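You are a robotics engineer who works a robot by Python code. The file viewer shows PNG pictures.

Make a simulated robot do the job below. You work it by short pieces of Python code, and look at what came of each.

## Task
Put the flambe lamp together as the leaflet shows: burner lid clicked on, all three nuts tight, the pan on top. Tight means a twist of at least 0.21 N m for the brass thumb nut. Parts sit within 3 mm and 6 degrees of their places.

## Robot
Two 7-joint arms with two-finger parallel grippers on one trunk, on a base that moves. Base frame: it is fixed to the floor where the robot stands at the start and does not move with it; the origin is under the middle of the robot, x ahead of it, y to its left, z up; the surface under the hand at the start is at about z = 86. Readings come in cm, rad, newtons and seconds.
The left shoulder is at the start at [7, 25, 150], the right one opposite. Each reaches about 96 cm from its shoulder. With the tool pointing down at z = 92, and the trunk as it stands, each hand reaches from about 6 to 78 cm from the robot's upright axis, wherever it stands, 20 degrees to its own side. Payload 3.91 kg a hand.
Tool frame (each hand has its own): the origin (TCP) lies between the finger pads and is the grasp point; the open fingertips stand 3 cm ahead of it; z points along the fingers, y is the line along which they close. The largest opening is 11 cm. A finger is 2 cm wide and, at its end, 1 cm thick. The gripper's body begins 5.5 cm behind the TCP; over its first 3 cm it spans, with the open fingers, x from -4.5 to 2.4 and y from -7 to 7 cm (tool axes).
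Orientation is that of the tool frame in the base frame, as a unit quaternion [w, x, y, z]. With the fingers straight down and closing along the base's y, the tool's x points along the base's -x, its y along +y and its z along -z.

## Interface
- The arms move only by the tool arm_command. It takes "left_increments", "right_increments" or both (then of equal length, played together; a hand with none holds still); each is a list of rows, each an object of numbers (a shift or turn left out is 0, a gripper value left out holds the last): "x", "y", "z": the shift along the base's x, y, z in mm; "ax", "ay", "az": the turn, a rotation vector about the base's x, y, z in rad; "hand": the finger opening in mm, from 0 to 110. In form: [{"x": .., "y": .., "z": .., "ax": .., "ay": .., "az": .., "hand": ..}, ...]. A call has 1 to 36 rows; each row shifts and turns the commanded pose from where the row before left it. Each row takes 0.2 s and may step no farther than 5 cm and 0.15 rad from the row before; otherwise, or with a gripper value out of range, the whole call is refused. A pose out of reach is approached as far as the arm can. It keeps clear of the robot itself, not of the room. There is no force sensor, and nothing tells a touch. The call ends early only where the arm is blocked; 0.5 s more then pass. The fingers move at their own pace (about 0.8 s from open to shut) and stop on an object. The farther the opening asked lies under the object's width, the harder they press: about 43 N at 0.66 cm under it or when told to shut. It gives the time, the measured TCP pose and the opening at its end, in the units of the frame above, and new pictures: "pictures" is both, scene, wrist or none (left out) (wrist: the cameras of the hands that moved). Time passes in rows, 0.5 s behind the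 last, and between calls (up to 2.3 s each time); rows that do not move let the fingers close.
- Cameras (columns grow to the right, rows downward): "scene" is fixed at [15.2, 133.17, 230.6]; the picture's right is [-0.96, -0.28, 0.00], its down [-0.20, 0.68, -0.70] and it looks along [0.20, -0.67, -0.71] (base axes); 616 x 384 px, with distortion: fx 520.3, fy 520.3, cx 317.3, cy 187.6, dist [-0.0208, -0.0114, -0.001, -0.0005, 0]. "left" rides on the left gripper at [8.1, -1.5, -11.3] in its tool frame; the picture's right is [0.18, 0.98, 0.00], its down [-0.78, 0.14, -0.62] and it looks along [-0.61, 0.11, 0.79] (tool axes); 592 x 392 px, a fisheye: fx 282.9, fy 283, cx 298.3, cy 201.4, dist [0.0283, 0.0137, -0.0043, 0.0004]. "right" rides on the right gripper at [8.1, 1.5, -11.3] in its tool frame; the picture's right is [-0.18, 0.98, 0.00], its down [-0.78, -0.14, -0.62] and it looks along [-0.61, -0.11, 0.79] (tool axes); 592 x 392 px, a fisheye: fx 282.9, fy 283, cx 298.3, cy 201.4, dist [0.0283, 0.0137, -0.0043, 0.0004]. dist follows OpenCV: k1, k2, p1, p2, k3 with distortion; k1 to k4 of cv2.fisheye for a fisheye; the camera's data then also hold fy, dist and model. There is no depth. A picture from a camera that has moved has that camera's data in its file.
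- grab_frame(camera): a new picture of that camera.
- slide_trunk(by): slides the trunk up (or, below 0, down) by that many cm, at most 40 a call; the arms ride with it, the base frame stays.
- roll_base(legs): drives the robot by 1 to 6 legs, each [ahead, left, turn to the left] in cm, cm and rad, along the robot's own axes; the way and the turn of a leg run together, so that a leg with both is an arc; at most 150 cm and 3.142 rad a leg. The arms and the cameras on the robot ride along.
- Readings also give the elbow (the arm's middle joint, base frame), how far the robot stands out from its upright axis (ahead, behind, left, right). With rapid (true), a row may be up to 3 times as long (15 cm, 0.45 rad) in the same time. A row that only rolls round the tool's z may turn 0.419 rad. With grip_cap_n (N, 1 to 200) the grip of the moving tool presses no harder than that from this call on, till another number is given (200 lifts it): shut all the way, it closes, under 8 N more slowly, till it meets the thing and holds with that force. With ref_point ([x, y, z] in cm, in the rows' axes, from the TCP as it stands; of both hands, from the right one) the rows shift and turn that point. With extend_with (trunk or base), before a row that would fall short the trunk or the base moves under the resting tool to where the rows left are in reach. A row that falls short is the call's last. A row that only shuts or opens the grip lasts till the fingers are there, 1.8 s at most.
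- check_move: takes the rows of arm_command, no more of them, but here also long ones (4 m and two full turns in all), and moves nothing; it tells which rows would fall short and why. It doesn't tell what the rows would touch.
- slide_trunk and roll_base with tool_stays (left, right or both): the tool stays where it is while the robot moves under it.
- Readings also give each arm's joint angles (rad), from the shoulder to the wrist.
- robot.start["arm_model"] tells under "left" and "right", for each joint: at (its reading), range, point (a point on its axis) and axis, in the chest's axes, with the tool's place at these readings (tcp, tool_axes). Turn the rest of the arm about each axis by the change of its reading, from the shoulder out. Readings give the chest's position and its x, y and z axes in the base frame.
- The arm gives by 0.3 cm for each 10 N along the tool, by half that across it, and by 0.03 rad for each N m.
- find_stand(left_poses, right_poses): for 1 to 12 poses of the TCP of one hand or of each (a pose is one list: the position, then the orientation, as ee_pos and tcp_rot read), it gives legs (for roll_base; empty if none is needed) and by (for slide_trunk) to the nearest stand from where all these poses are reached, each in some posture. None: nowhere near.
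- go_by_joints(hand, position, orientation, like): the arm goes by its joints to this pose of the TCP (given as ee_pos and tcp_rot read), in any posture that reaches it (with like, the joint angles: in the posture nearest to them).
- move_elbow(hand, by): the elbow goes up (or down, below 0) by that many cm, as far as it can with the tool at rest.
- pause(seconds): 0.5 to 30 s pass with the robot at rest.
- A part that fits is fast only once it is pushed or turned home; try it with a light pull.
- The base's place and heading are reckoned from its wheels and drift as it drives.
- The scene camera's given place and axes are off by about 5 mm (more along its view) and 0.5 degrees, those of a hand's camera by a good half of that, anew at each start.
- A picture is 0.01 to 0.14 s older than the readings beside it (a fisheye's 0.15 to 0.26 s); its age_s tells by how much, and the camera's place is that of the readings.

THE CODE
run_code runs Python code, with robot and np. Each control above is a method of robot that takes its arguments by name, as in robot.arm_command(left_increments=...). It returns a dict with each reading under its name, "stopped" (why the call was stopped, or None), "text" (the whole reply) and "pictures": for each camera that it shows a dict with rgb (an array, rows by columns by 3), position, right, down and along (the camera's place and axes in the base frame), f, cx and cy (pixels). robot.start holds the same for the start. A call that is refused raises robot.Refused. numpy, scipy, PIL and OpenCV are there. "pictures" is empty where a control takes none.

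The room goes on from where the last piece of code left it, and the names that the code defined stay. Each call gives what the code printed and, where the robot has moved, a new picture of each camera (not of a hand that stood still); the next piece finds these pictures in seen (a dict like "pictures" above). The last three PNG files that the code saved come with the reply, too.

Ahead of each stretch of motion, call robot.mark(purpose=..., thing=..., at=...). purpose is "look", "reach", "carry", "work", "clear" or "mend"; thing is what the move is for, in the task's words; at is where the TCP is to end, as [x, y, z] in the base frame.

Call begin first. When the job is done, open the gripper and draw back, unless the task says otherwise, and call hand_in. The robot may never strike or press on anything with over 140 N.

Request:
begin()

```text
The code runs in /workdir/runs/start0.
time: 0.0
left_ee_pos: [41.14, 10.15, 112.28]
left_tcp_rot: [-0.001, 0.0, 1.0, 0.0]
left_gripper_width: 11.02
left_joint angles: [0.778, 0.59, -1.246, 2.117, 0.932, -1.749, 1.36]
left_elbow: [31.62, 45.46, 126.24]
right_ee_pos: [49.25, -41.58, 111.34]
right_tcp_rot: [-0.001, 0.0, 1.0, 0.0]
right_gripper_width: 11.01
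right_joint angles: [0.171, 0.559, 0.002, 1.869, 0.609, -1.991, 0.169]
right_elbow: [14.67, -46.32, 116.91]
trunk travel left (down, up): [-93.5, 0.5]
robot x, y, heading: [0.02, 0.18, -0.003]
stands out: [54.1, 29.0, 53.3, 53.8]
chest position: [0.43, -0.08, 149.98]
chest axes: [[1.0, 0.0, -0.003], [0.0, 1.0, 0.0006], [0.003, -0.0006, 1.0]]
at 0 s; pictures: scene, right, left
```

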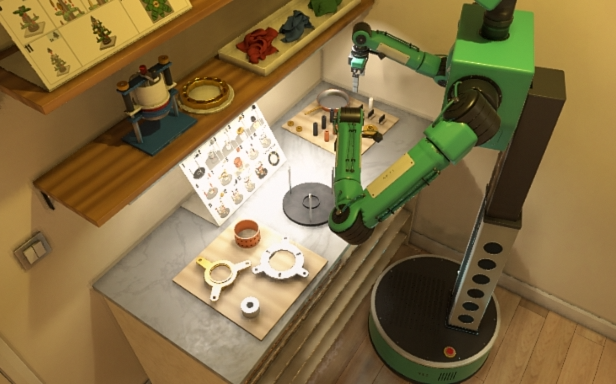

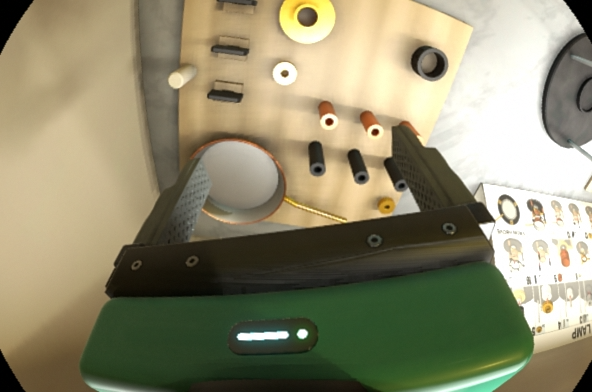

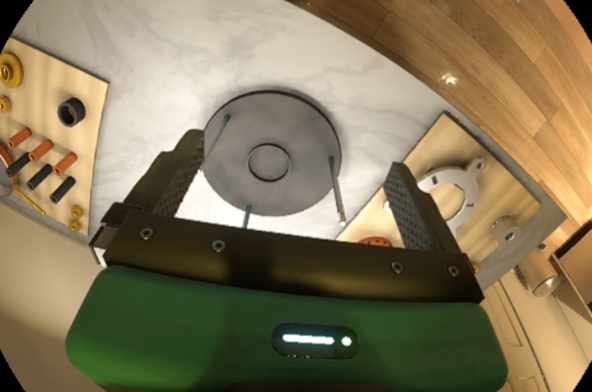

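```python
import cv2, os
from PIL import Image
print(robot.start.keys())
for k,v in robot.start['pictures'].items():
    print(k, {kk:(vv if kk!='rgb' else vv.shape) for kk,vv in v.items()})
print(robot.start['arm_model'])
def crop(pic, box, s, name):
    im = pic['rgb'] if isinstance(pic,dict) else pic
    x0,y0,x1,y1 = box
    c = im[y0:y1, x0:x1]
    c = cv2.resize(c, None, fx=s, fy=s, interpolation=cv2.INTER_CUBIC)
    Image.fromarray(c).save(name)
P0 = robot.start['pictures']
crop(P0['scene'], (165,90,305,235), 7, 'a.png')
crop(P0['scene'], (160,160,345,345), 5, 'b.png')
crop(P0['scene'], (270,70,410,170), 7, 'c.png')
```

```text
dict_keys(['stopped', 'text', 'time', 'left_ee_pos', 'left_tcp_rot', 'left_gripper_width', 'left_joint angles', 'left_elbow', 'right_ee_pos', 'right_tcp_rot', 'right_gripper_width', 'right_joint angles', 'right_elbow', 'trunk travel left (down, up)', 'robot x, y, heading', 'stands out', 'chest position', 'chest axes', 'pictures', 'arm_model'])
scene {'position': array([ 15.2 , 133.17, 230.6 ]), 'right': array([-0.96  , -0.2799,  0.    ]), 'down': array([-0.1991,  0.683 , -0.7028]), 'along': array([ 0.1967, -0.6747, -0.7114]), 'f': 520.3, 'cx': 317.3, 'cy': 187.6, 'fy': 520.3, 'dist': array([-0.0208, -0.0114, -0.001 , -0.0005,  0.    ]), 'model': 'radial', 'age_s': 0.057, 'rgb': (384, 616, 3)}
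right {'position': array([ 41.23, -40.  , 122.65]), 'right': array([ 1.78e-01,  9.84e-01, -1.00e-04]), 'down': array([ 0.7751, -0.1403,  0.6161]), 'along': array([ 0.6062, -0.1098, -0.7878]), 'f': 282.9, 'cx': 298.3, 'cy': 201.4, 'fy': 283.0, 'dist': array([ 0.0283,  0.0137, -0.0043,  0.0004]), 'model': 'fisheye', 'age_s': 0.181, 'rgb': (392, 592, 3)}
left {'position': array([ 32.97,   8.59, 123.59]), 'right': array([-1.779e-01,  9.841e-01, -4.000e-04]), 'down': array([0.7767, 0.1407, 0.6139]), 'along': array([ 0.6042,  0.1089, -0.7894]), 'f': 282.9, 'cx': 298.3, 'cy': 201.4, 'fy': 283.0, 'dist': array([ 0.0283,  0.0137, -0.0043,  0.0004]), 'model': 'fisheye', 'age_s': 0.213, 'rgb': (392, 592, 3)}
{'left': {'at': [0.77789, 0.58905, -1.24686, 2.11708, 0.93218, -1.74917, 1.35909], 'range': [[-1.15192, 2.96706], [-0.40143, 2.56563], [-2.56563, 2.56563], [0.03491, 2.51327], [-2.86234, 2.86234], [-2.00713, 2.00713], [-3.00197, 3.00197]], 'point': [[6.55, 17.53, 0.04], [6.55, 25.09, 0.04], [13.58, 31.75, -7.05], [31.16, 45.72, -23.9], [35.21, 34.46, -22.94], [40.4, 10.26, -18.44], [40.42, 10.25, -23.94]], 'axis': [[0.0, -1.0, 0.0006], [0.7103, 0.0004, 0.7039], [-0.5852, -0.5553, 0.5909], [-0.549, -0.265, -0.7927], [-0.206, 0.962, -0.179], [-0.9777, -0.2101, -0.0046], [-0.0048, 0.0007, 1.0]], 'slides': [False, False, False, False, False, False, False], 'tcp': [40.49, 10.24, -37.44], 'tool_axes': [[-1.0, 0.0, -0.0048], [0.0, 1.0, -0.0007], [0.0048, -0.0007, -1.0]]}, 'right': {'at': [0.17122, 0.55868, 0.00209, 1.86925, 0.60825, -1.9909, 0.1693], 'range': [[-1.15192, 2.96706], [-0.40143, 2.56563], [-2.56563, 2.56563], [0.03491, 2.51327], [-2.86234, 2.86234], [-2.00713, 2.00713], [-3.00197, 3.00197]], 'point': [[6.55, -17.35, 0.06], [6.55, -24.91, 0.07], [8.32, -31.28, -9.95], [14.4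, -46.14, -32.98], [25.89, -45.33, -29.59], [48.48, -41.44, -19.22], [48.51, -41.45, -24.72]], 'axis': [[0.0, -1.0, 0.0006], [-0.9849, -0.0001, -0.1732], [0.1469, -0.5306, -0.8348], [-0.094, -0.8476, 0.5222], [0.898, 0.1544, 0.4121], [0.1686, -0.9857, 0.0019], [0.0049, -0.0011, -1.0]], 'slides': [False, False, False, False, False, False, False], 'tcp': [48.58, -41.46, -38.22], 'tool_axes': [[-1.0, -0.0001, -0.0049], [-0.0001, 1.0, -0.0011], [0.0049, -0.0011, -1.0]]}}
at 0 s; pictures: a.png, b.png, c.png
```

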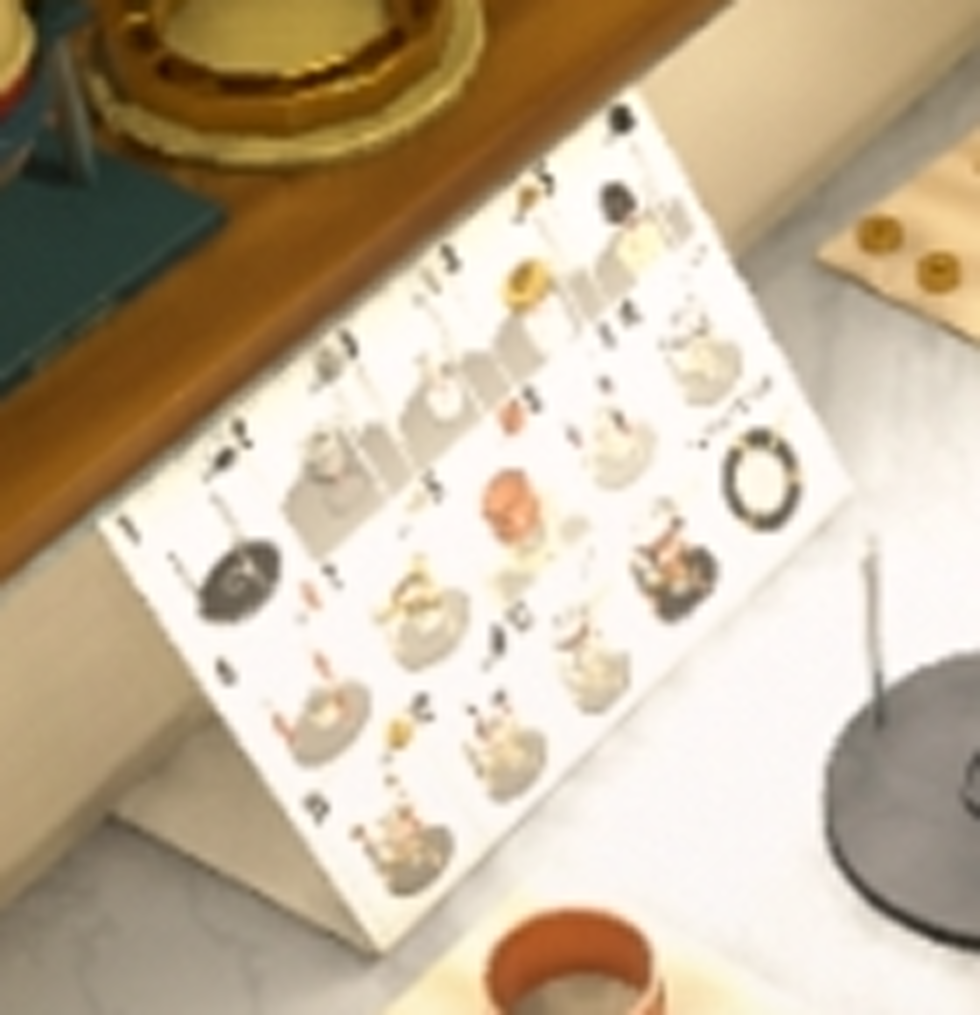

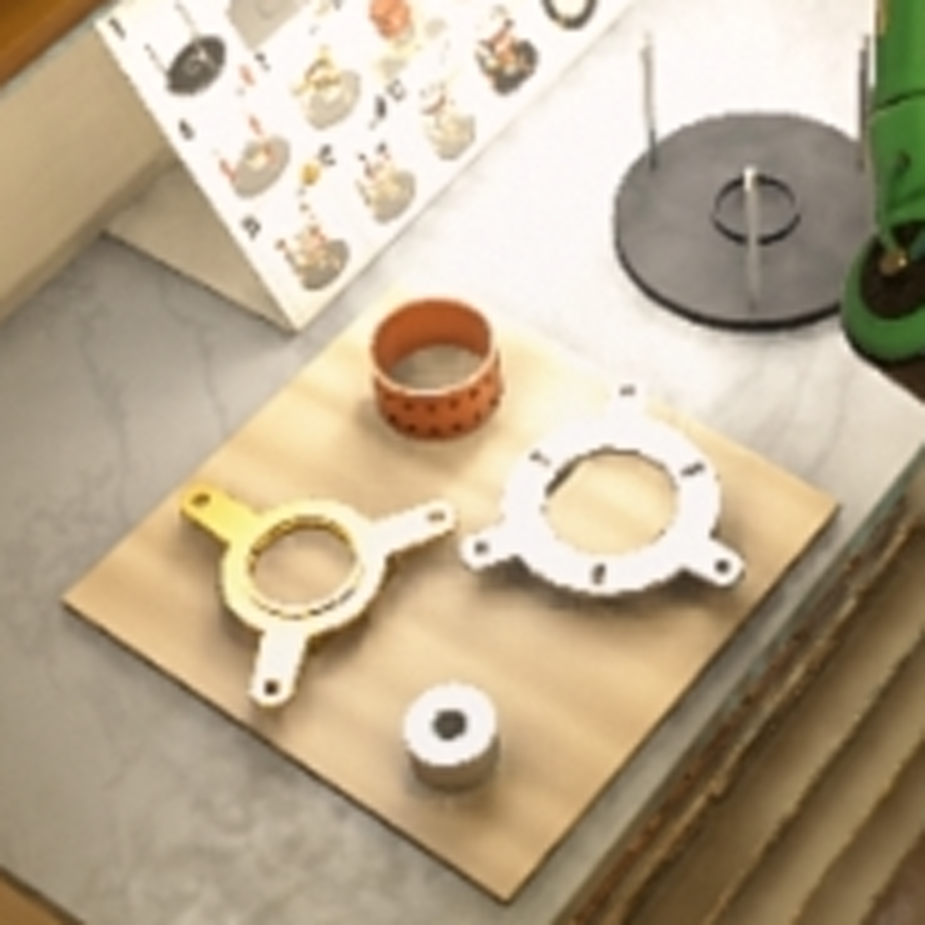

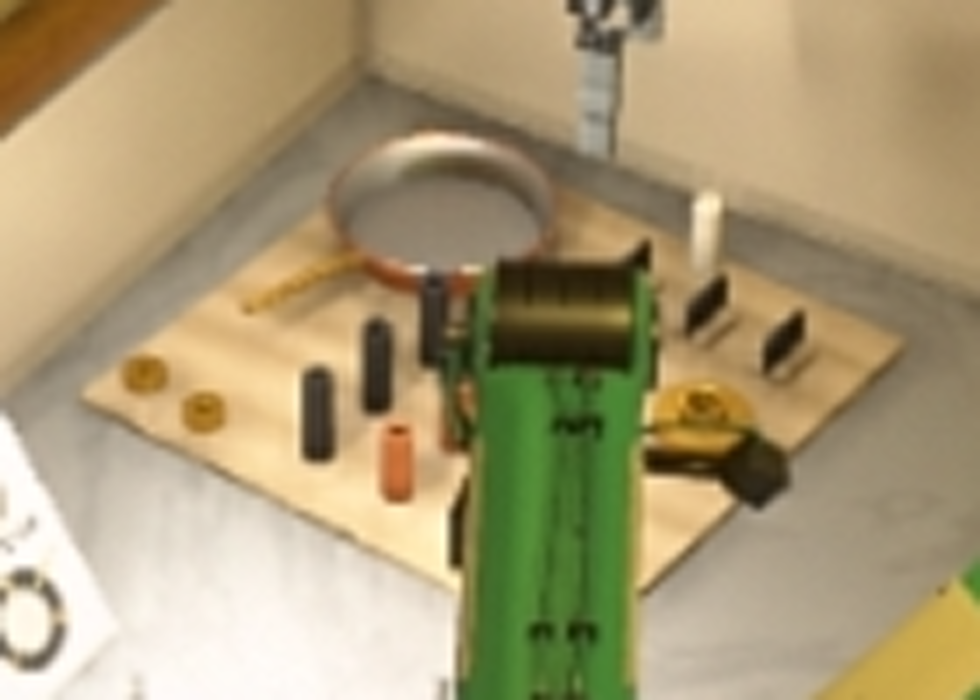

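```python
from scipy.spatial.transform import Rotation as Rot
def K_of(p): return np.array([[p['f'],0,p['cx']],[0,p['fy'],p['cy']],[0,0,1.]])
def R_of(p): 
    R = np.stack([p['right'],p['down'],p['along']],1)
    u,s,vt=np.linalg.svd(R); return u@vt
def rays(p, uv):
    uv=np.array(uv,float).reshape(-1,1,2)
    if p['model']=='fisheye':
        x=(uv[:,0,0]-p['cx'])/p['f']; y=(uv[:,0,1]-p['cy'])/p['fy']
        td=np.hypot(x,y); th=td.copy(); k=p['dist']
        for _ in range(20):
            th=td/(1+k[0]*th**2+k[1]*th**4+k[2]*th**6+k[3]*th**8)
        s=np.sin(th)/np.maximum(td,1e-9)
        d=np.stack([x*s,y*s,np.cos(th)],1)
    else:
        n=cv2.undistortPoints(uv,K_of(p),np.array(p['dist'])).reshape(-1,2)
        d=np.c_[n,np.ones(len(n))]; d/=np.linalg.norm(d,axis=1)[:,None]
    return d@R_of(p).T
def onz(p,uv,z):
    d=rays(p,uv); o=np.array(p['position'])
    t=(z-o[2])/d[:,2]
    r=o+d*t[:,None]
    return r[0] if len(r)==1 else r
def proj(p,X):
    X=np.array(X,float).reshape(-1,3)
    c=(X-np.array(p['position']))@R_of(p)
    if p['model']=='fisheye':
        r=np.hypot(c[:,0],c[:,1]); th=np.arctan2(r,c[:,2]); k=p['dist']
        td=th*(1+k[0]*th**2+k[1]*th**4+k[2]*th**6+k[3]*th**8)
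        s=td/np.maximum(r,1e-9)
        return np.stack([p['cx']+p['f']*c[:,0]*s,p['cy']+p['fy']*c[:,1]*s],1)
    uv,_=cv2.projectPoints(c,np.zeros(3),np.zeros(3),K_of(p),np.array(p['dist']))
    return uv.reshape(-1,2)
def tri(obs):
    A=np.zeros((3,3));b=np.zeros(3)
    for p,uv in obs:
        d=rays(p,uv)[0]; M=np.eye(3)-np.outer(d,d); A+=M; b+=M@np.array(p['position'])
    X=np.linalg.solve(A,b)
    return X,[np.round(proj(p,X)[0]-np.array(uv),1) for p,uv in obs]
np.set_printoptions(precision=2,suppress=True,linewidth=150)
S=P0['scene']
for n,uv in dict(leafBL=(219,226),leafBR=(287,160),leafback=(180.5,207),base=(311,203),boardL1=(173,280),boardL2=(261,340),boardL3=(327.5,262),boardR1=(282,126.5),boardR2=(399,119),cornerback=(322,80.5),ctrL=(93,287)).items():
    print(n,onz(S,uv,86))
crop(P0['right'],(150,0,500,250),3,'a.png')
crop(P0['left'],(170,60,400,260),4,'b.png')
crop(P0['right'],(460,170,592,360),5,'c.png')
```

```text
leafBL [84.06 24.95 86.  ]
leafBR [ 71.65 -15.83  86.  ]
leafback [101.84  20.37  86.  ]
base [55.18  4.59 86.  ]
boardL1 [89.19 51.03 86.  ]
boardL2 [53.38 63.27 86.  ]
boardL3 [41.8  29.45 86.  ]
boardR1 [ 80.78 -36.04  86.  ]
boardR2 [ 32.05 -55.85  86.  ]
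cornerback [ 73.63 -75.52  86.  ]
ctrL [113.31  61.06  86.  ]
at 0 s; pictures: a.png, b.png, c.png
```

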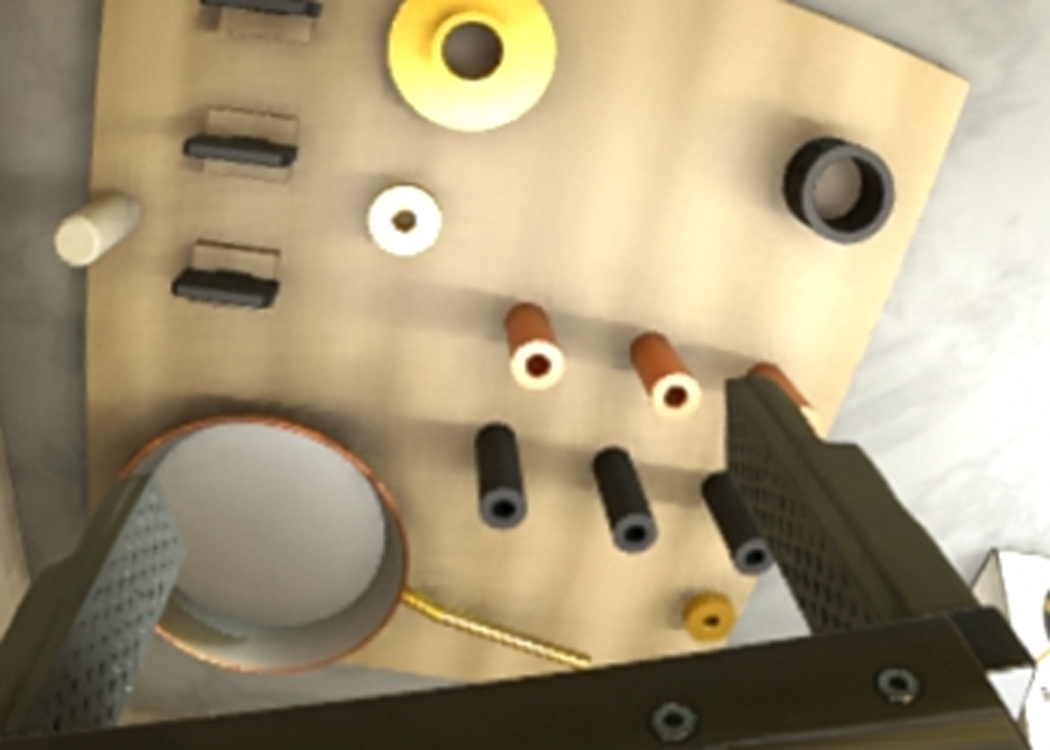

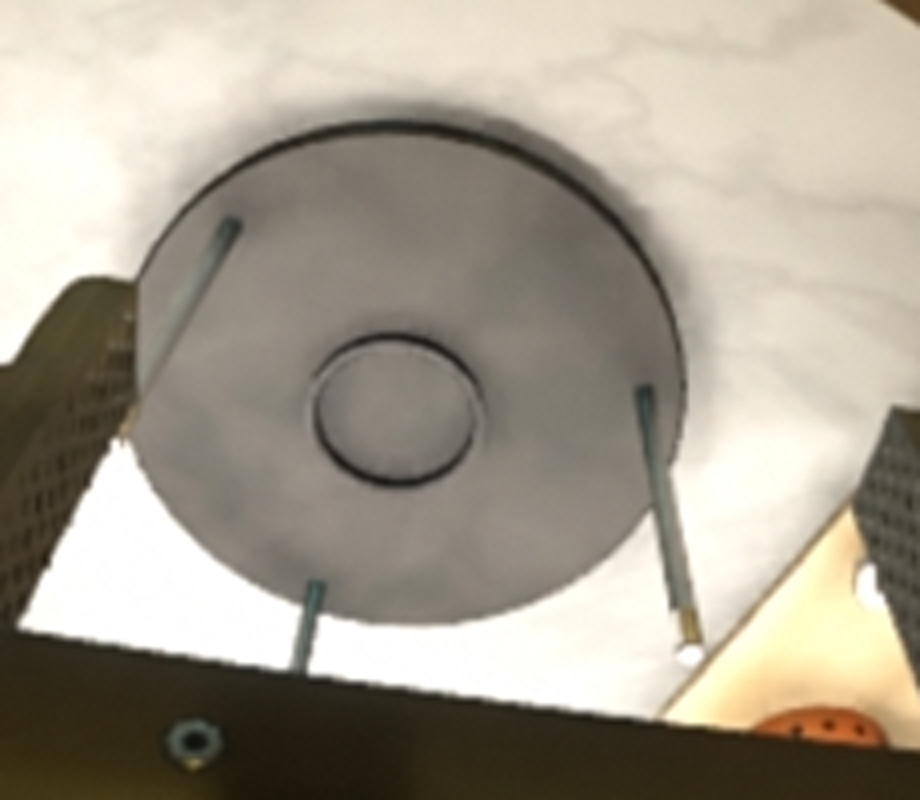

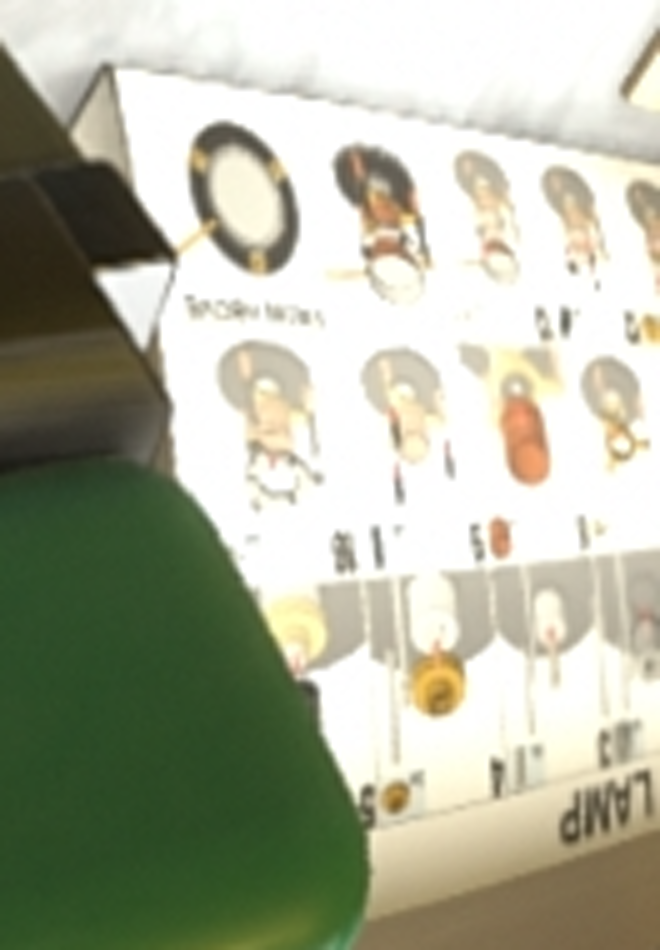

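```python
def onplane(p,uv,n,c):
    d=rays(p,uv)[0]; o=np.array(p['position']); n=np.array(n,float)
    return o+d*(c-n@o)/(n@d)
nW=np.array([0.96,-0.279,0]); tW=np.array([0.279,0.96,0])
X=onplane(S,(34,182),nW,91.7); print('shelf back-left',X)
for uv in [(100,221),(200,143),(300,62),(372,2)]:
    Y=onz(S,uv,X[2]); print(uv,Y,nW@Y,tW@Y)
# leaflet top-left by the plane through its left edge
BL=onz(S,(219,226),86); print('t of BL',tW@BL)
TL=onplane(S,(179,164),tW,tW@BL); print('leaflet left, under title',TL,nW@TL)
for n,uv in dict(front1=(237,383),front2=(345,243),front3=(430,122)).items():
    Y=onz(S,uv,86); print(n,Y,nW@Y,tW@Y)
for n,(uv,z) in dict(cup=((250,304),91),chim=((247,229.5),92),brass=((221,272.5),87.5),top=((282,260.5),87.5)).items():
    print(n,onz(S,uv,z))
crop(S,(0,0,616,384),2,'a.png')
crop(S,(100,40,260,170),6,'b.png')
```

```text
shelf back-left [113.41  61.57 135.22]
(100, 221) [ 89.08  68.49 135.22] 66.4110002935842 90.60209638031455
(200, 143) [ 78.24  35.01 135.22] 65.34114113742004 55.443074614507374
(300, 62) [ 63.93 -13.04 135.22] 65.00651884813692 5.31584588917319
(372, 2) [ 49.74 -63.39 135.22] 65.43398655374787 -46.978776897268894
t of BL 47.4029616911869
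leaflet left, under title [ 97.03  21.18 110.03] 87.24035745329958
front1 [55.22 77.85 86.  ] 31.29193435152137 90.14697672239447
front2 [38.07 19.73 86.  ] 31.039182936944012 29.56430910575967
front3 [ 18.35 -57.61  86.  ] 33.691186036294845 -50.182637600888285
cup [59.61 55.2  91.  ]
chim [71.22 28.18 92.  ]
brass [74.44 44.64 87.5 ]
top [56.53 34.25 87.5 ]
at 0 s; pictures: a.png, b.png
```

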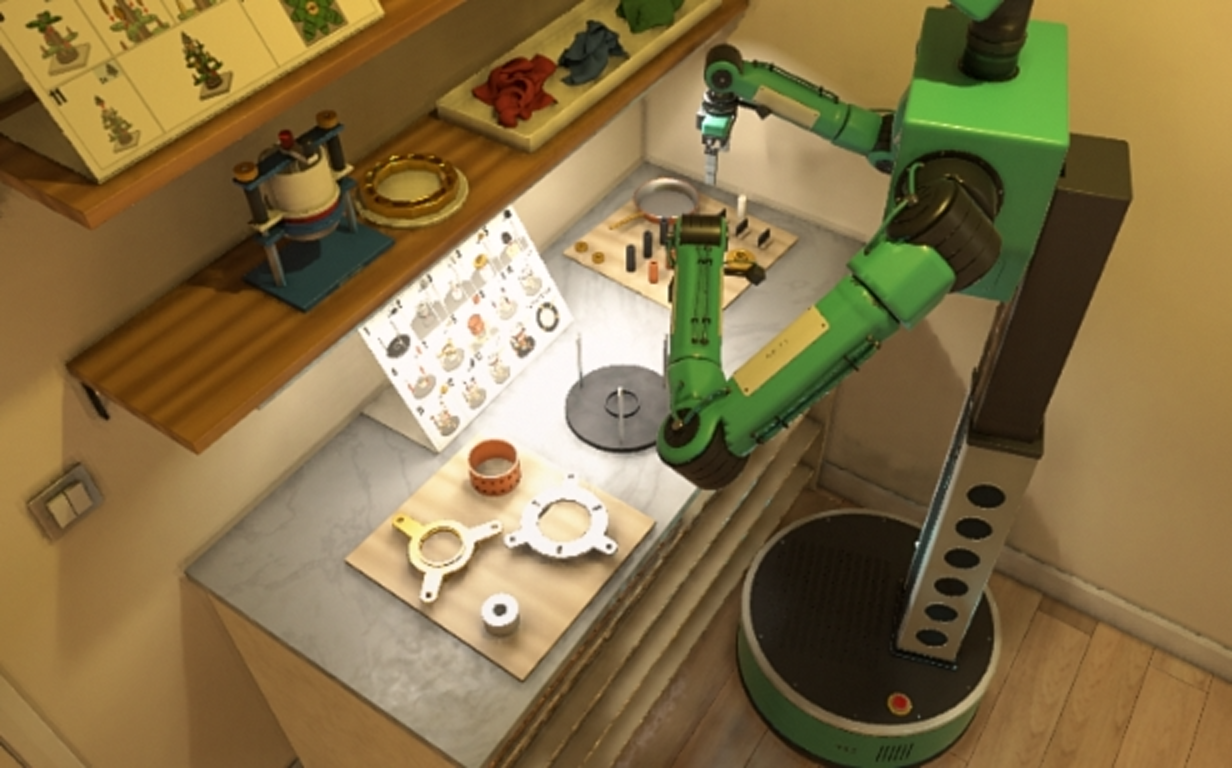

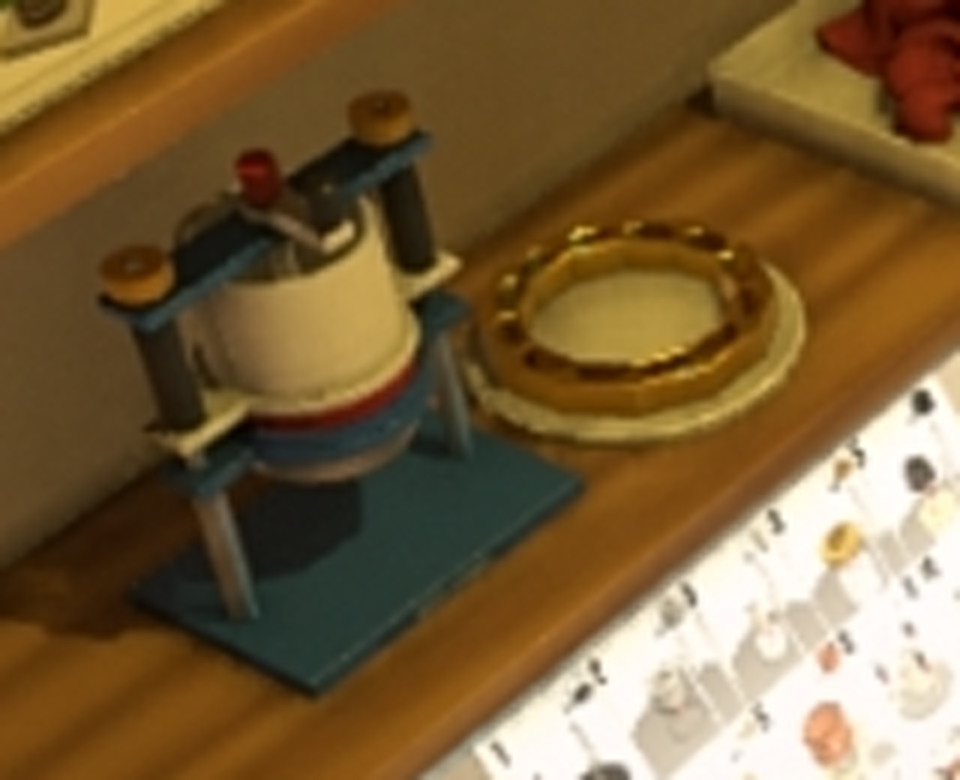

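```python
from scipy.spatial.transform import Slerp
ST={'r':robot.start}
def q2R(q): return Rot.from_quat([q[1],q[2],q[3],q[0]]).as_matrix()
def R2q(R): x,y,z,w=Rot.from_matrix(R).as_quat(); return [w,x,y,z]
def pose(h,r=None):
    r=r or ST['r']; return np.array(r[h+'_ee_pos'],float), q2R(r[h+'_tcp_rot'])
RD=np.array([[-1,0,0],[0,1,0],[0,0,-1.]])
def Rz(a): return Rot.from_euler('z',a,degrees=True).as_matrix()
def Rdown(yaw=0,pitch=0,roll=0):
    # yaw about base z; pitch>0 leans the fingers forward (away from the camera side)
    return Rz(yaw)@Rot.from_euler('y',-pitch,degrees=True).as_matrix()@Rot.from_euler('x',roll,degrees=True).as_matrix()@RD
def nt(n,t,z): return nW*n/np.dot(nW,nW)+tW*t/np.dot(tW,tW)+np.array([0,0,z])
CAMT={'left':np.array([8.1,-1.5,-11.3]),'right':np.array([8.1,1.5,-11.3])}
CAMR={}
for h in ('left','right'):
    p,R=pose(h); c=P0[h]
    print(h,R.T@(c['position']-p)); CAMT[h]=R.T@(c['position']-p); CAMR[h]=R.T@R_of(c); print(CAMR[h].T)
def vcam(h,p,R):
    c=dict(P0[h]); M=R@CAMR[h]; c.update(position=p+R@CAMT[h],right=M[:,0],down=M[:,1],along=M[:,2]); return c
def plan(h,wps,start=None,vmax=3.5,wmax=0.12,blend=3.0,ease=True):
    """wps: list of (pos,R or None,grip or None). Smooth rows through the waypoints."""
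    p,R=start if start is not None else pose(h)
    g=ST['r'][h+'_gripper_width']*10
    Ps=[p];Rs=[R];Gs=[None]
    for w in wps:
        Ps.append(np.array(w[0],float)); Rs.append(w[1] if len(w)>1 and w[1] is not None else Rs[-1]); Gs.append(w[2] if len(w)>2 else None)
    cost=[max(np.linalg.norm(Ps[i+1]-Ps[i])/vmax,Rot.from_matrix(Rs[i+1]@Rs[i].T).magnitude()/wmax,1e-3) for i in range(len(wps))]
    T=np.r_[0,np.cumsum(cost)]; sl=Slerp(T,Rot.from_matrix(Rs)); Ps=np.array(Ps)
    def pos(s):
        for i in range(1,len(T)-1):
            l0=np.linalg.norm(Ps[i]-Ps[i-1]); l1=np.linalg.norm(Ps[i+1]-Ps[i])
            if blend<=0 or l0<1e-6 or l1<1e-6: continue
            a=min(blend/l0,0.45); b=min(blend/l1,0.45)
            s0=T[i]-a*cost[i-1]; s1=T[i]+b*cost[i]
            if s0<s<s1:
                u=(s-s0)/(s1-s0); A=Ps[i]+a*(Ps[i-1]-Ps[i]); B=Ps[i]+b*(Ps[i+1]-Ps[i])
                return (1-u)**2*A+2*u*(1-u)*Ps[i]+u*u*B
        return np.array([np.interp(s,T,Ps[:,k]) for k in range(3)])
    n=max(1,int(np.ceil(T[-1]+(1.5 if ease and T[-1]>1 else 0))))
    while True:
        w=np.ones(n)
        if ease and n>=3: w[0]=0.5; w[-1]=0.35
        if ease and n>=5: w[-2]=0.75
        ss=np.minimum(np.cumsum(w)/w.sum()*T[-1],T[-1])
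        rows=[];pp,RR=p,R;ok=True
        for s in ss:
            pn=pos(s);Rn=sl(s).as_matrix(); d=(pn-pp)*10; a=Rot.from_matrix(Rn@RR.T).as_rotvec()
            if np.linalg.norm(d)>49 or np.linalg.norm(a)>0.148: ok=False
            row=dict(x=float(d[0]),y=float(d[1]),z=float(d[2]),ax=float(a[0]),ay=float(a[1]),az=float(a[2]))
            i=min(np.searchsorted(T,s-1e-9),len(T)-1)
            gs=[x for x in Gs[:max(i,1)+1] if x is not None]
            if gs: row['hand']=float(gs[-1])
            rows.append(row);pp,RR=pn,Rn
        if ok: return rows
        n+=1
LOG=[]
def keep(r):
    ST['r']=r
    for k,v in r.get('pictures',{}).items():
        if k in('left','right'): v['tcp']=pose(k,r); v['hand']=k; v['grip']=r[k+'_gripper_width']
        v['t']=r['time']; LOG.append(v)
    return r
def show(r,h):
    p,R=pose(h,r); print(h,'t',r['time'],'pos',p,'rv vs down',np.degrees(Rot.from_matrix(R@RD.T).as_rotvec()),'grip',r[h+'_gripper_width'],'stopped',r['stopped'])
    print('   joints',r[h+'_joint angles'],'elbow',r[h+'_elbow'],'chest',r['chest position'])
def send(h,rows,**kw):
    for i in range(0,len(rows),36):
        r=keep(robot.arm_command(**{h+'_increments':rows[i:i+36]},**kw))
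        if r['stopped']: break
    show(r,h); return r
def chk(h,rows):
    r=robot.check_move(**{h+'_increments':rows}); print(len(rows),'rows:',r['text'][:900]); return r
Rl=Rdown(-16.2,33)
pl=nt(52,27,119)-Rl@CAMT['left']; print(pl,nW@pl)
c=vcam('left',pl,Rl)
corn=[nt(73.7,47.4,86),nt(73.7,4.8,86),nt(87.2,4.8,110),nt(87.2,47.4,110),nt(80.5,26,98),nt(89,26,113.5)]
print(proj(c,corn))
rows=plan('left',[(pl,Rl)]); chk('left',rows)
```

```text
left [  8.19  -1.56 -11.29]
[[ 0.18  0.98  0.  ]
 [-0.78  0.14 -0.62]
 [-0.61  0.11  0.79]]
right [  8.04   1.58 -11.29]
[[-0.18  0.98 -0.  ]
 [-0.77 -0.14 -0.62]
 [-0.61 -0.11  0.79]]
[ 70.43   9.28 113.99] 65.0180700060075
[[440.11  51.11]
 [138.     1.5 ]
 [107.94 197.95]
 [408.61 240.17]
 [272.37 112.76]
 [252.78 250.02]]
10 rows: every row is in reach
at 0 s; pictures: scene
```

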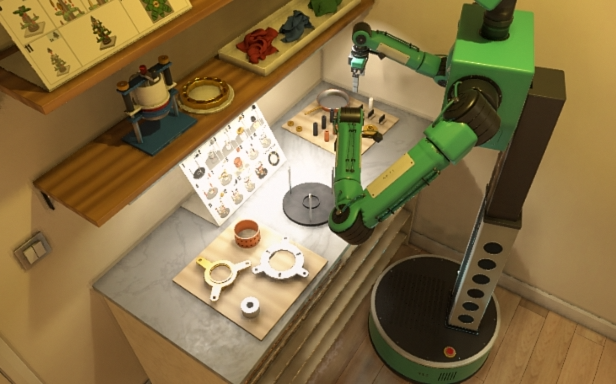

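```python
pl=nt(51,29,118.5)-Rl@CAMT['left']
robot.mark(purpose='look',thing='leaflet',at=list(pl))
r=send('left',plan('left',[(pl,Rl)]),pictures='wrist')
def avg(cam,n=4):
    ps=[keep(robot.grab_frame(camera=cam))['pictures'][cam] for _ in range(n)]
    p=dict(ps[-1]); p['rgb']=np.clip(np.mean([q['rgb'].astype(float) for q in ps],0)+.5,0,255).astype(np.uint8)
    p['position']=np.mean([q['position'] for q in ps],0)
    return p
r=robot.grab_frame(camera='left'); print(r.keys())
L1=r['pictures']['left']
Image.fromarray(cv2.resize(L1['rgb'][::-1,::-1],None,fx=2.5,fy=2.5,interpolation=cv2.INTER_CUBIC)).save('a.png')
```

```text
left t 3.0 pos [ 69.96  11.52 113.47] rv vs down [ -4.31 -32.77 -15.74] grip 11.02 stopped None
   joints [0.96, 0.525, -1.216, 1.571, 0.667, -1.141, 0.745] elbow [36.42, 43.57, 129.85] chest [0.41, -0.09, 149.95]
dict_keys(['stopped', 'text', 'taken', 'pictures'])
at 3 s; pictures: scene, left, a.png
```

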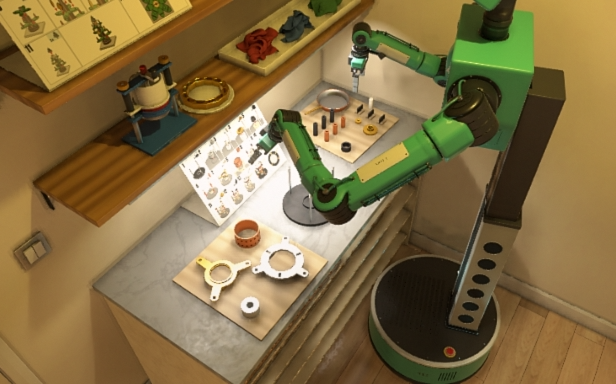

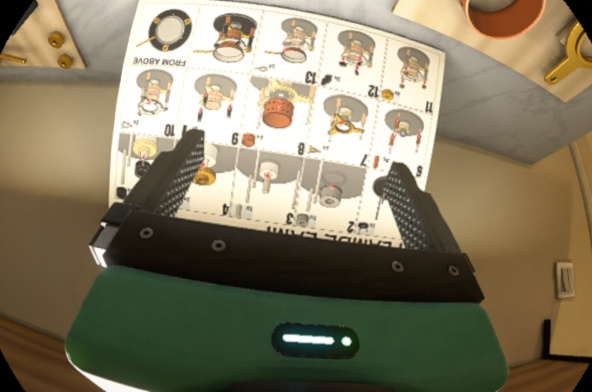

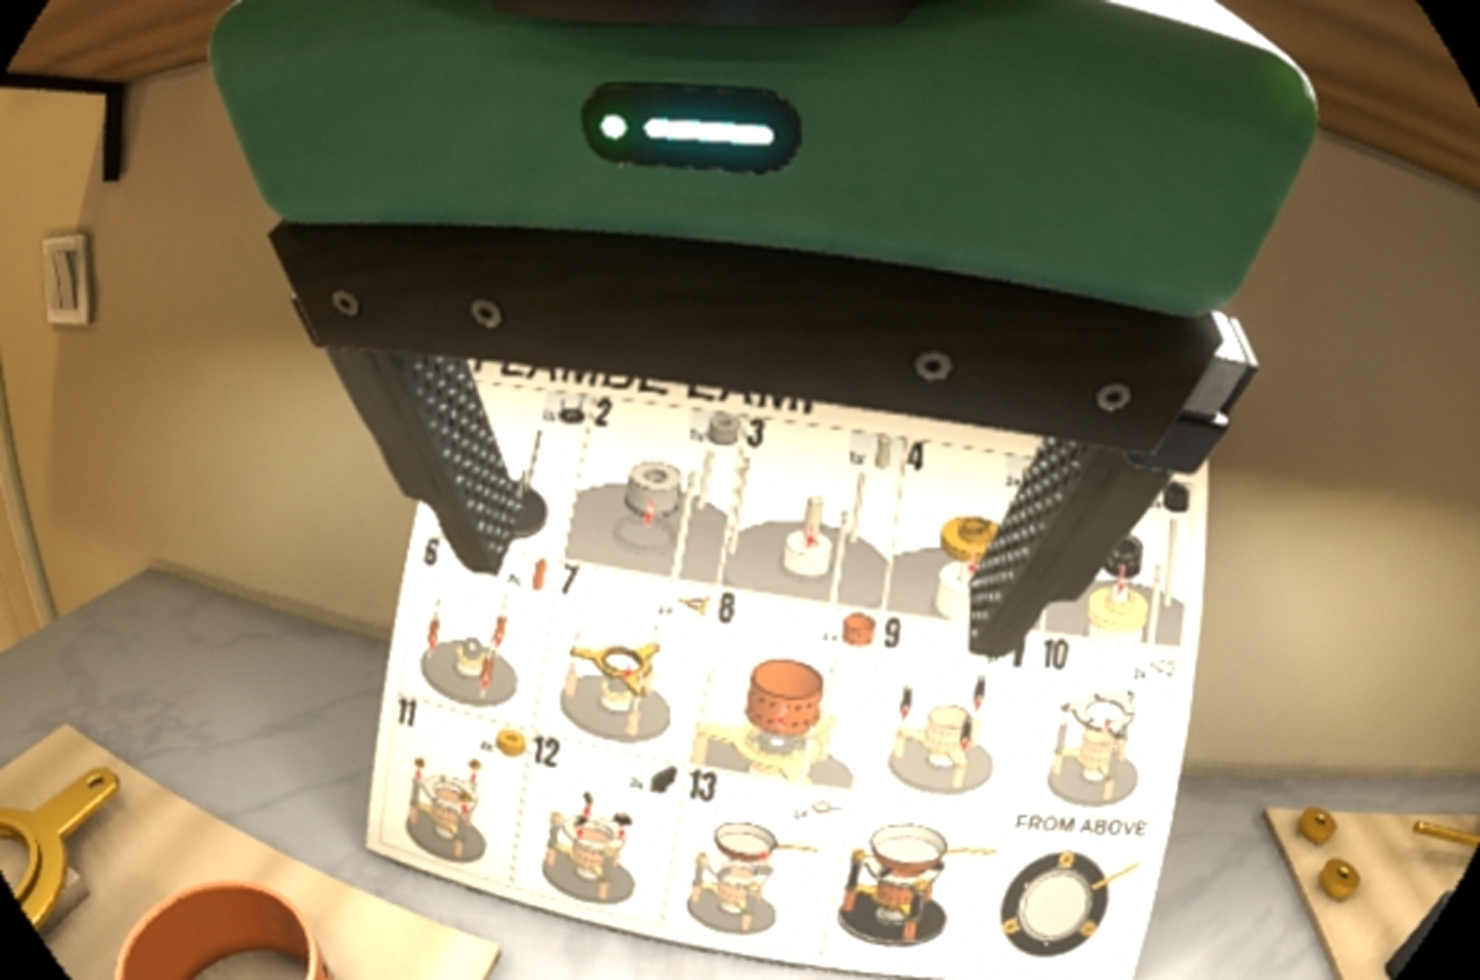

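```python
def avg(cam,n=5):
    ps=[robot.grab_frame(camera=cam)['pictures'][cam] for _ in range(n)]
    p=dict(ps[-1]); p['rgb']=np.clip(np.mean([q['rgb'].astype(float) for q in ps],0)+.5,0,255).astype(np.uint8)
    p['position']=np.mean([q['position'] for q in ps],0)
    if cam!='scene': p['tcp']=pose(cam); p['hand']=cam; p['grip']=ST['r'][cam+'_gripper_width']
    return p
def rect(p,O,U,V,w,h,s):
    uu,vv=np.meshgrid(np.arange(int(w*s))/s,np.arange(int(h*s))/s)
    X=np.array(O)+uu[...,None]*np.array(U)+vv[...,None]*np.array(V)
    m=proj(p,X.reshape(-1,3)).reshape(uu.shape+(2,)).astype(np.float32)
    return cv2.remap(p['rgb'],m[...,0],m[...,1],cv2.INTER_LANCZOS4)
def sharp(im,sig=3,a=0.8):
    return np.clip(im.astype(float)*(1+a)-a*cv2.GaussianBlur(im.astype(float),(0,0),sig),0,255).astype(np.uint8)
L1=avg('left',6); S1=avg('scene',6); R0=avg('right',6)
V=nt(73.7,0,86)-nt(87.2,0,110); V/=np.linalg.norm(V)
im=rect(L1,nt(87.2,48,110)-V*3,-tW,V,45,32,60)
im=sharp(im,6,0.8); im=(255*(im/255.)**1.6).astype(np.uint8)
Image.fromarray(im[700:1920,0:1500]).save('a.png')
Image.fromarray(im[700:1920,1200:2700]).save('b.png')
Image.fromarray(im[0:800,300:2700]).resize((1800,600)).save('c.png')
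```

```text
at 3 s; pictures: a.png, b.png, c.png
```

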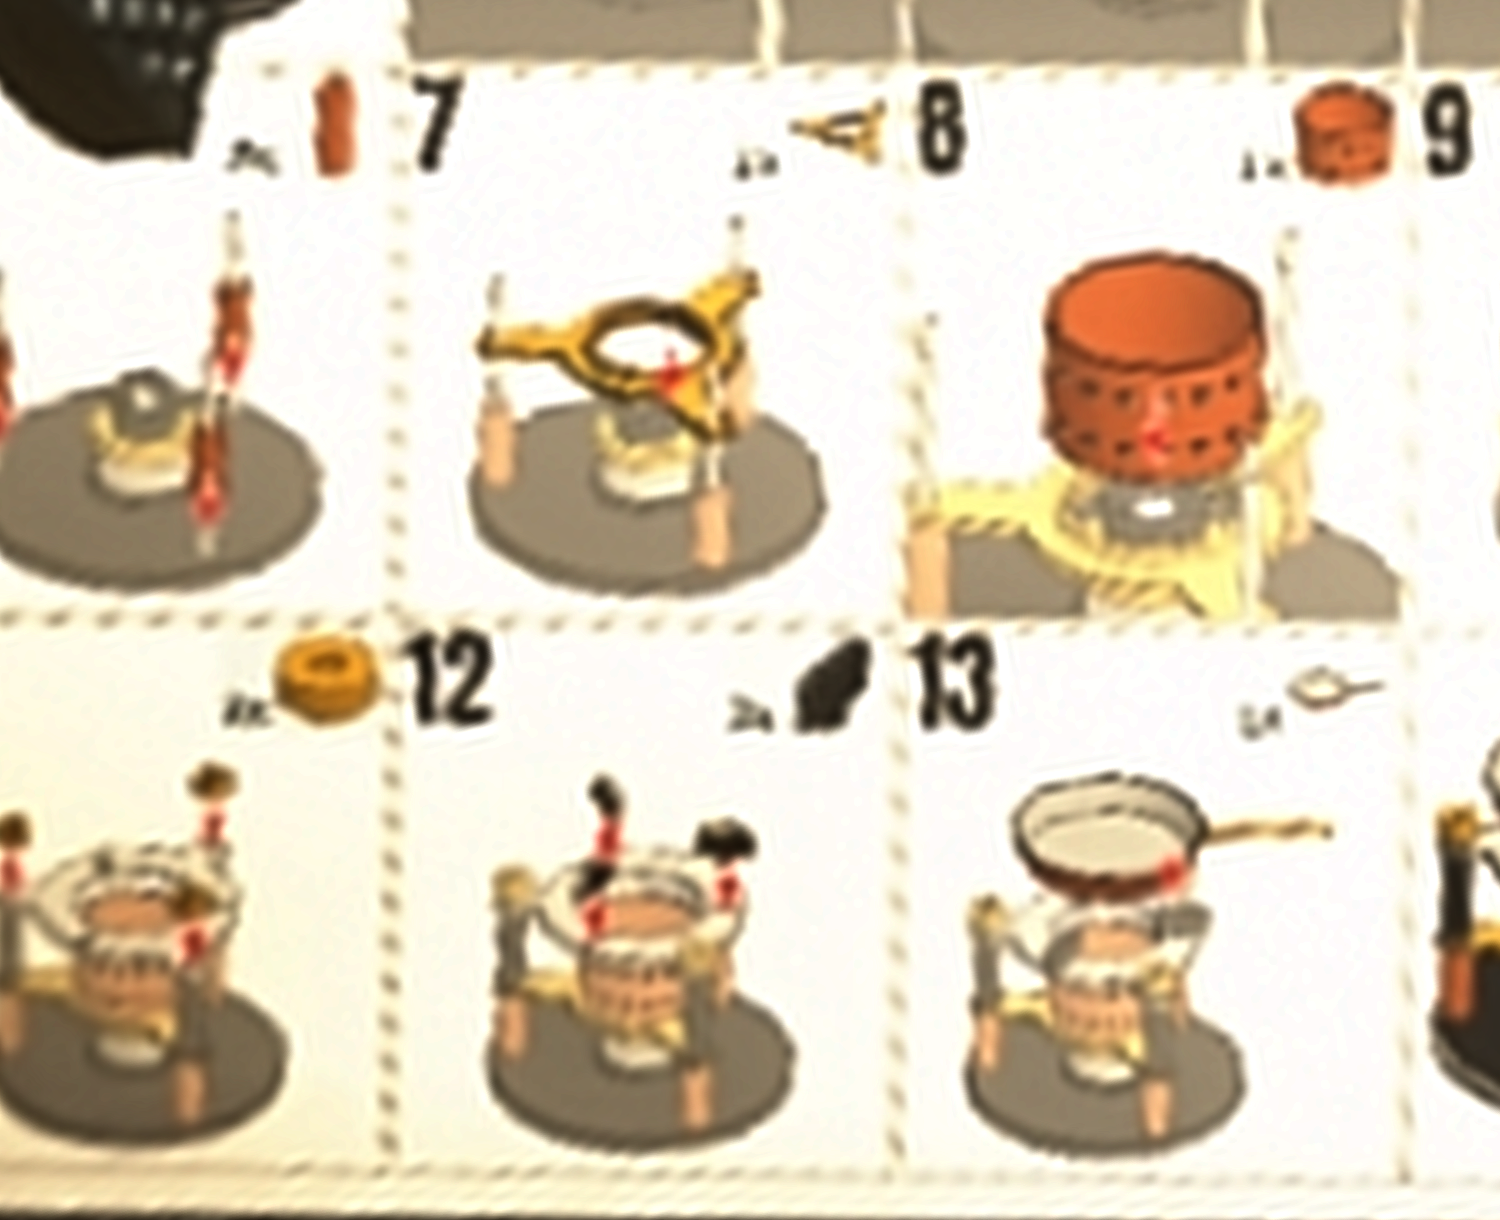

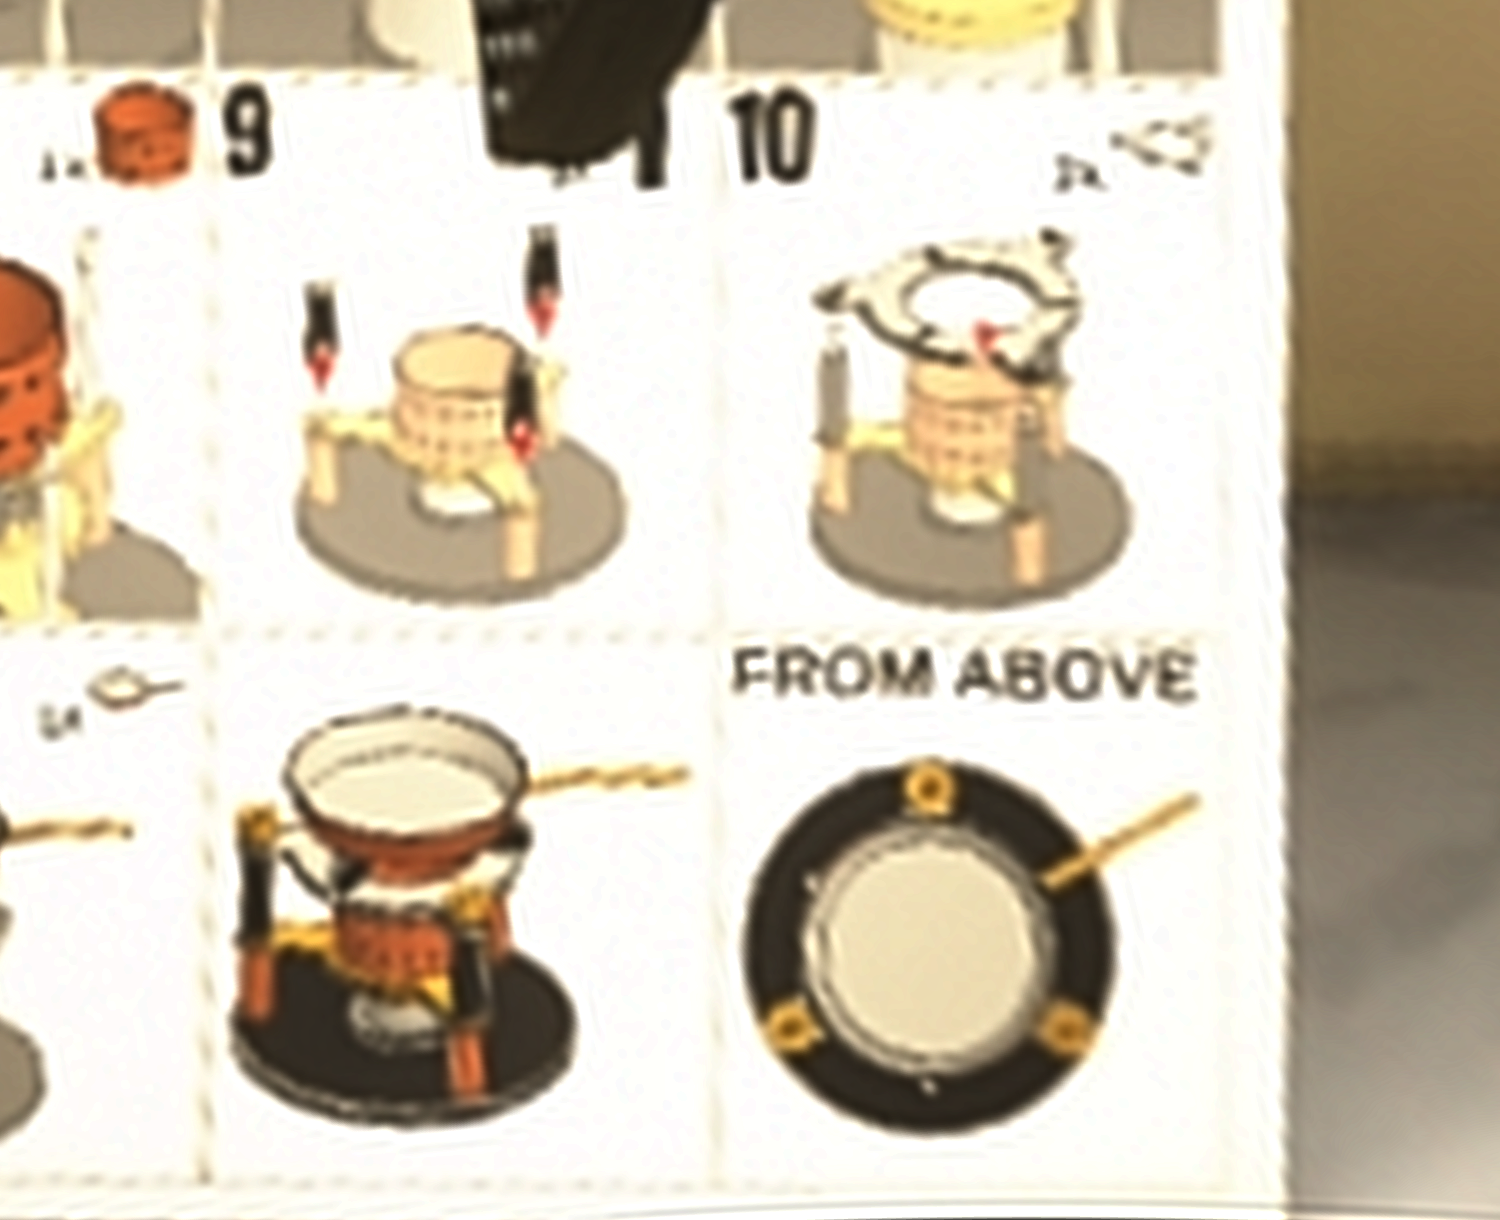

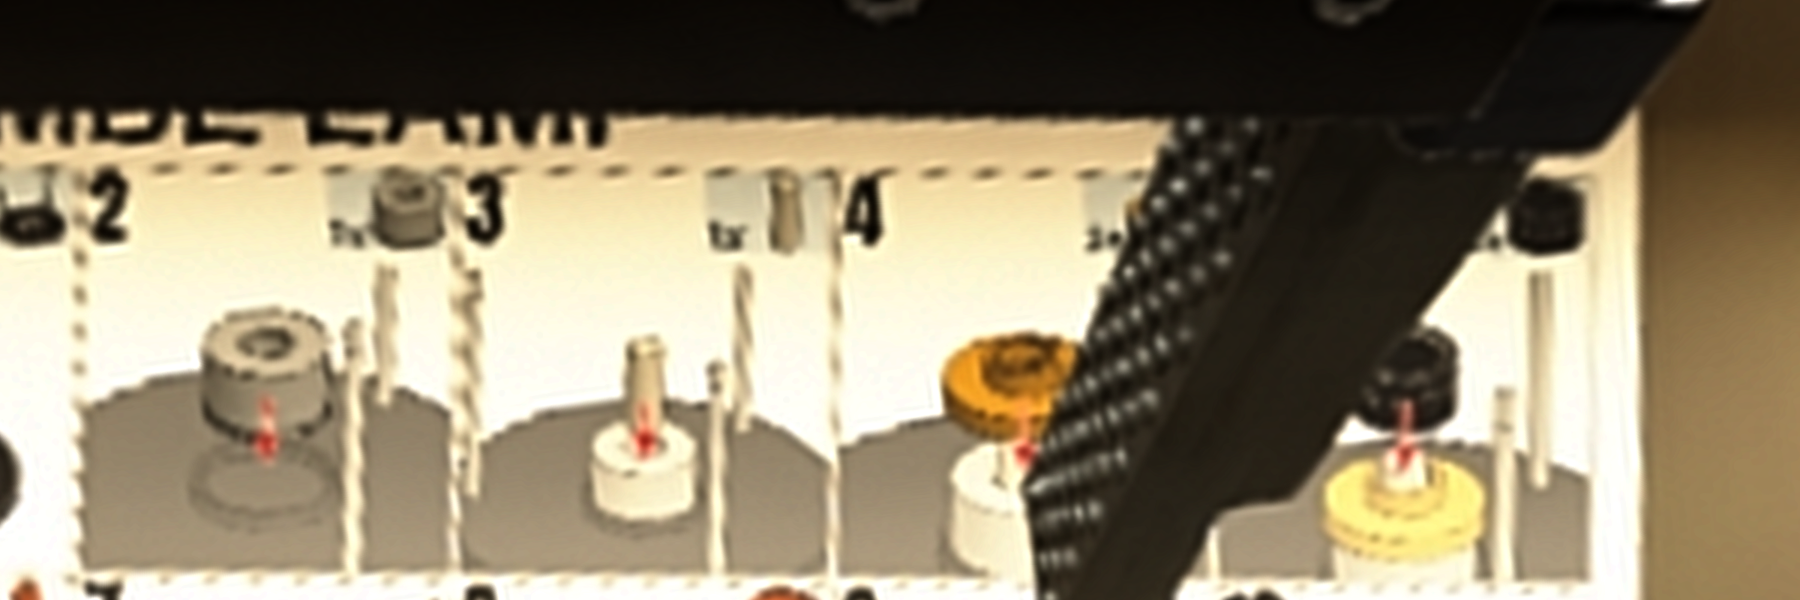

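```python
def grid(pic,box,s,name,step=10,pts=None,gamma=1.0,curves=None):
    im=pic['rgb'] if isinstance(pic,dict) else pic
    x0,y0,x1,y1=[int(v) for v in box]; x0=max(x0,0);y0=max(y0,0)
    c=cv2.resize(im[y0:y1,x0:x1],None,fx=s,fy=s,interpolation=cv2.INTER_CUBIC)
    if gamma!=1: c=(255*(c/255.)**gamma).astype(np.uint8)
    c=np.ascontiguousarray(c)
    f=lambda u,v:((u-x0+.5)*s-.5,(v-y0+.5)*s-.5)
    if step:
        for u in range((x0//step+1)*step,x1,step):
            a=int(round(f(u,0)[0])); cv2.line(c,(a,0),(a,8),(0,255,255),1); cv2.putText(c,str(u),(a-12,20),0,0.38,(0,200,255),1)
            for v in range((y0//step+1)*step,y1,step):
                b=int(round(f(0,v)[1])); cv2.circle(c,(a,b),1,(0,200,255),-1)
        for v in range((y0//step+1)*step,y1,step):
            b=int(round(f(0,v)[1])); cv2.line(c,(0,b),(8,b),(0,255,255),1); cv2.putText(c,str(v),(10,b+4),0,0.38,(0,200,255),1)
    if pts is not None:
        for u,v in np.array(pts).reshape(-1,2):
            a,b=f(u,v); cv2.drawMarker(c,(int(round(a)),int(round(b))),(255,0,255),cv2.MARKER_CROSS,9,1)
    for i,cu in enumerate(curves or []):
        for u,v in cu:
            a,b=f(u,v); cv2.circle(c,(int(round(a)),int(round(b))),1,[(255,0,255),(0,255,0),(255,0,0),(0,0,255)][i%4],-1)
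    if name: Image.fromarray(c).save(name)
    return c
grid(S1,(278,80,402,165),12,'a.png')
grid(S1,(190,215,320,325),11,'b.png',gamma=1.5)
grid(R0,(160,0,300,120),10,'c.png',gamma=0.7)
```

```text
at 3 s; pictures: a.png, b.png, c.png
```

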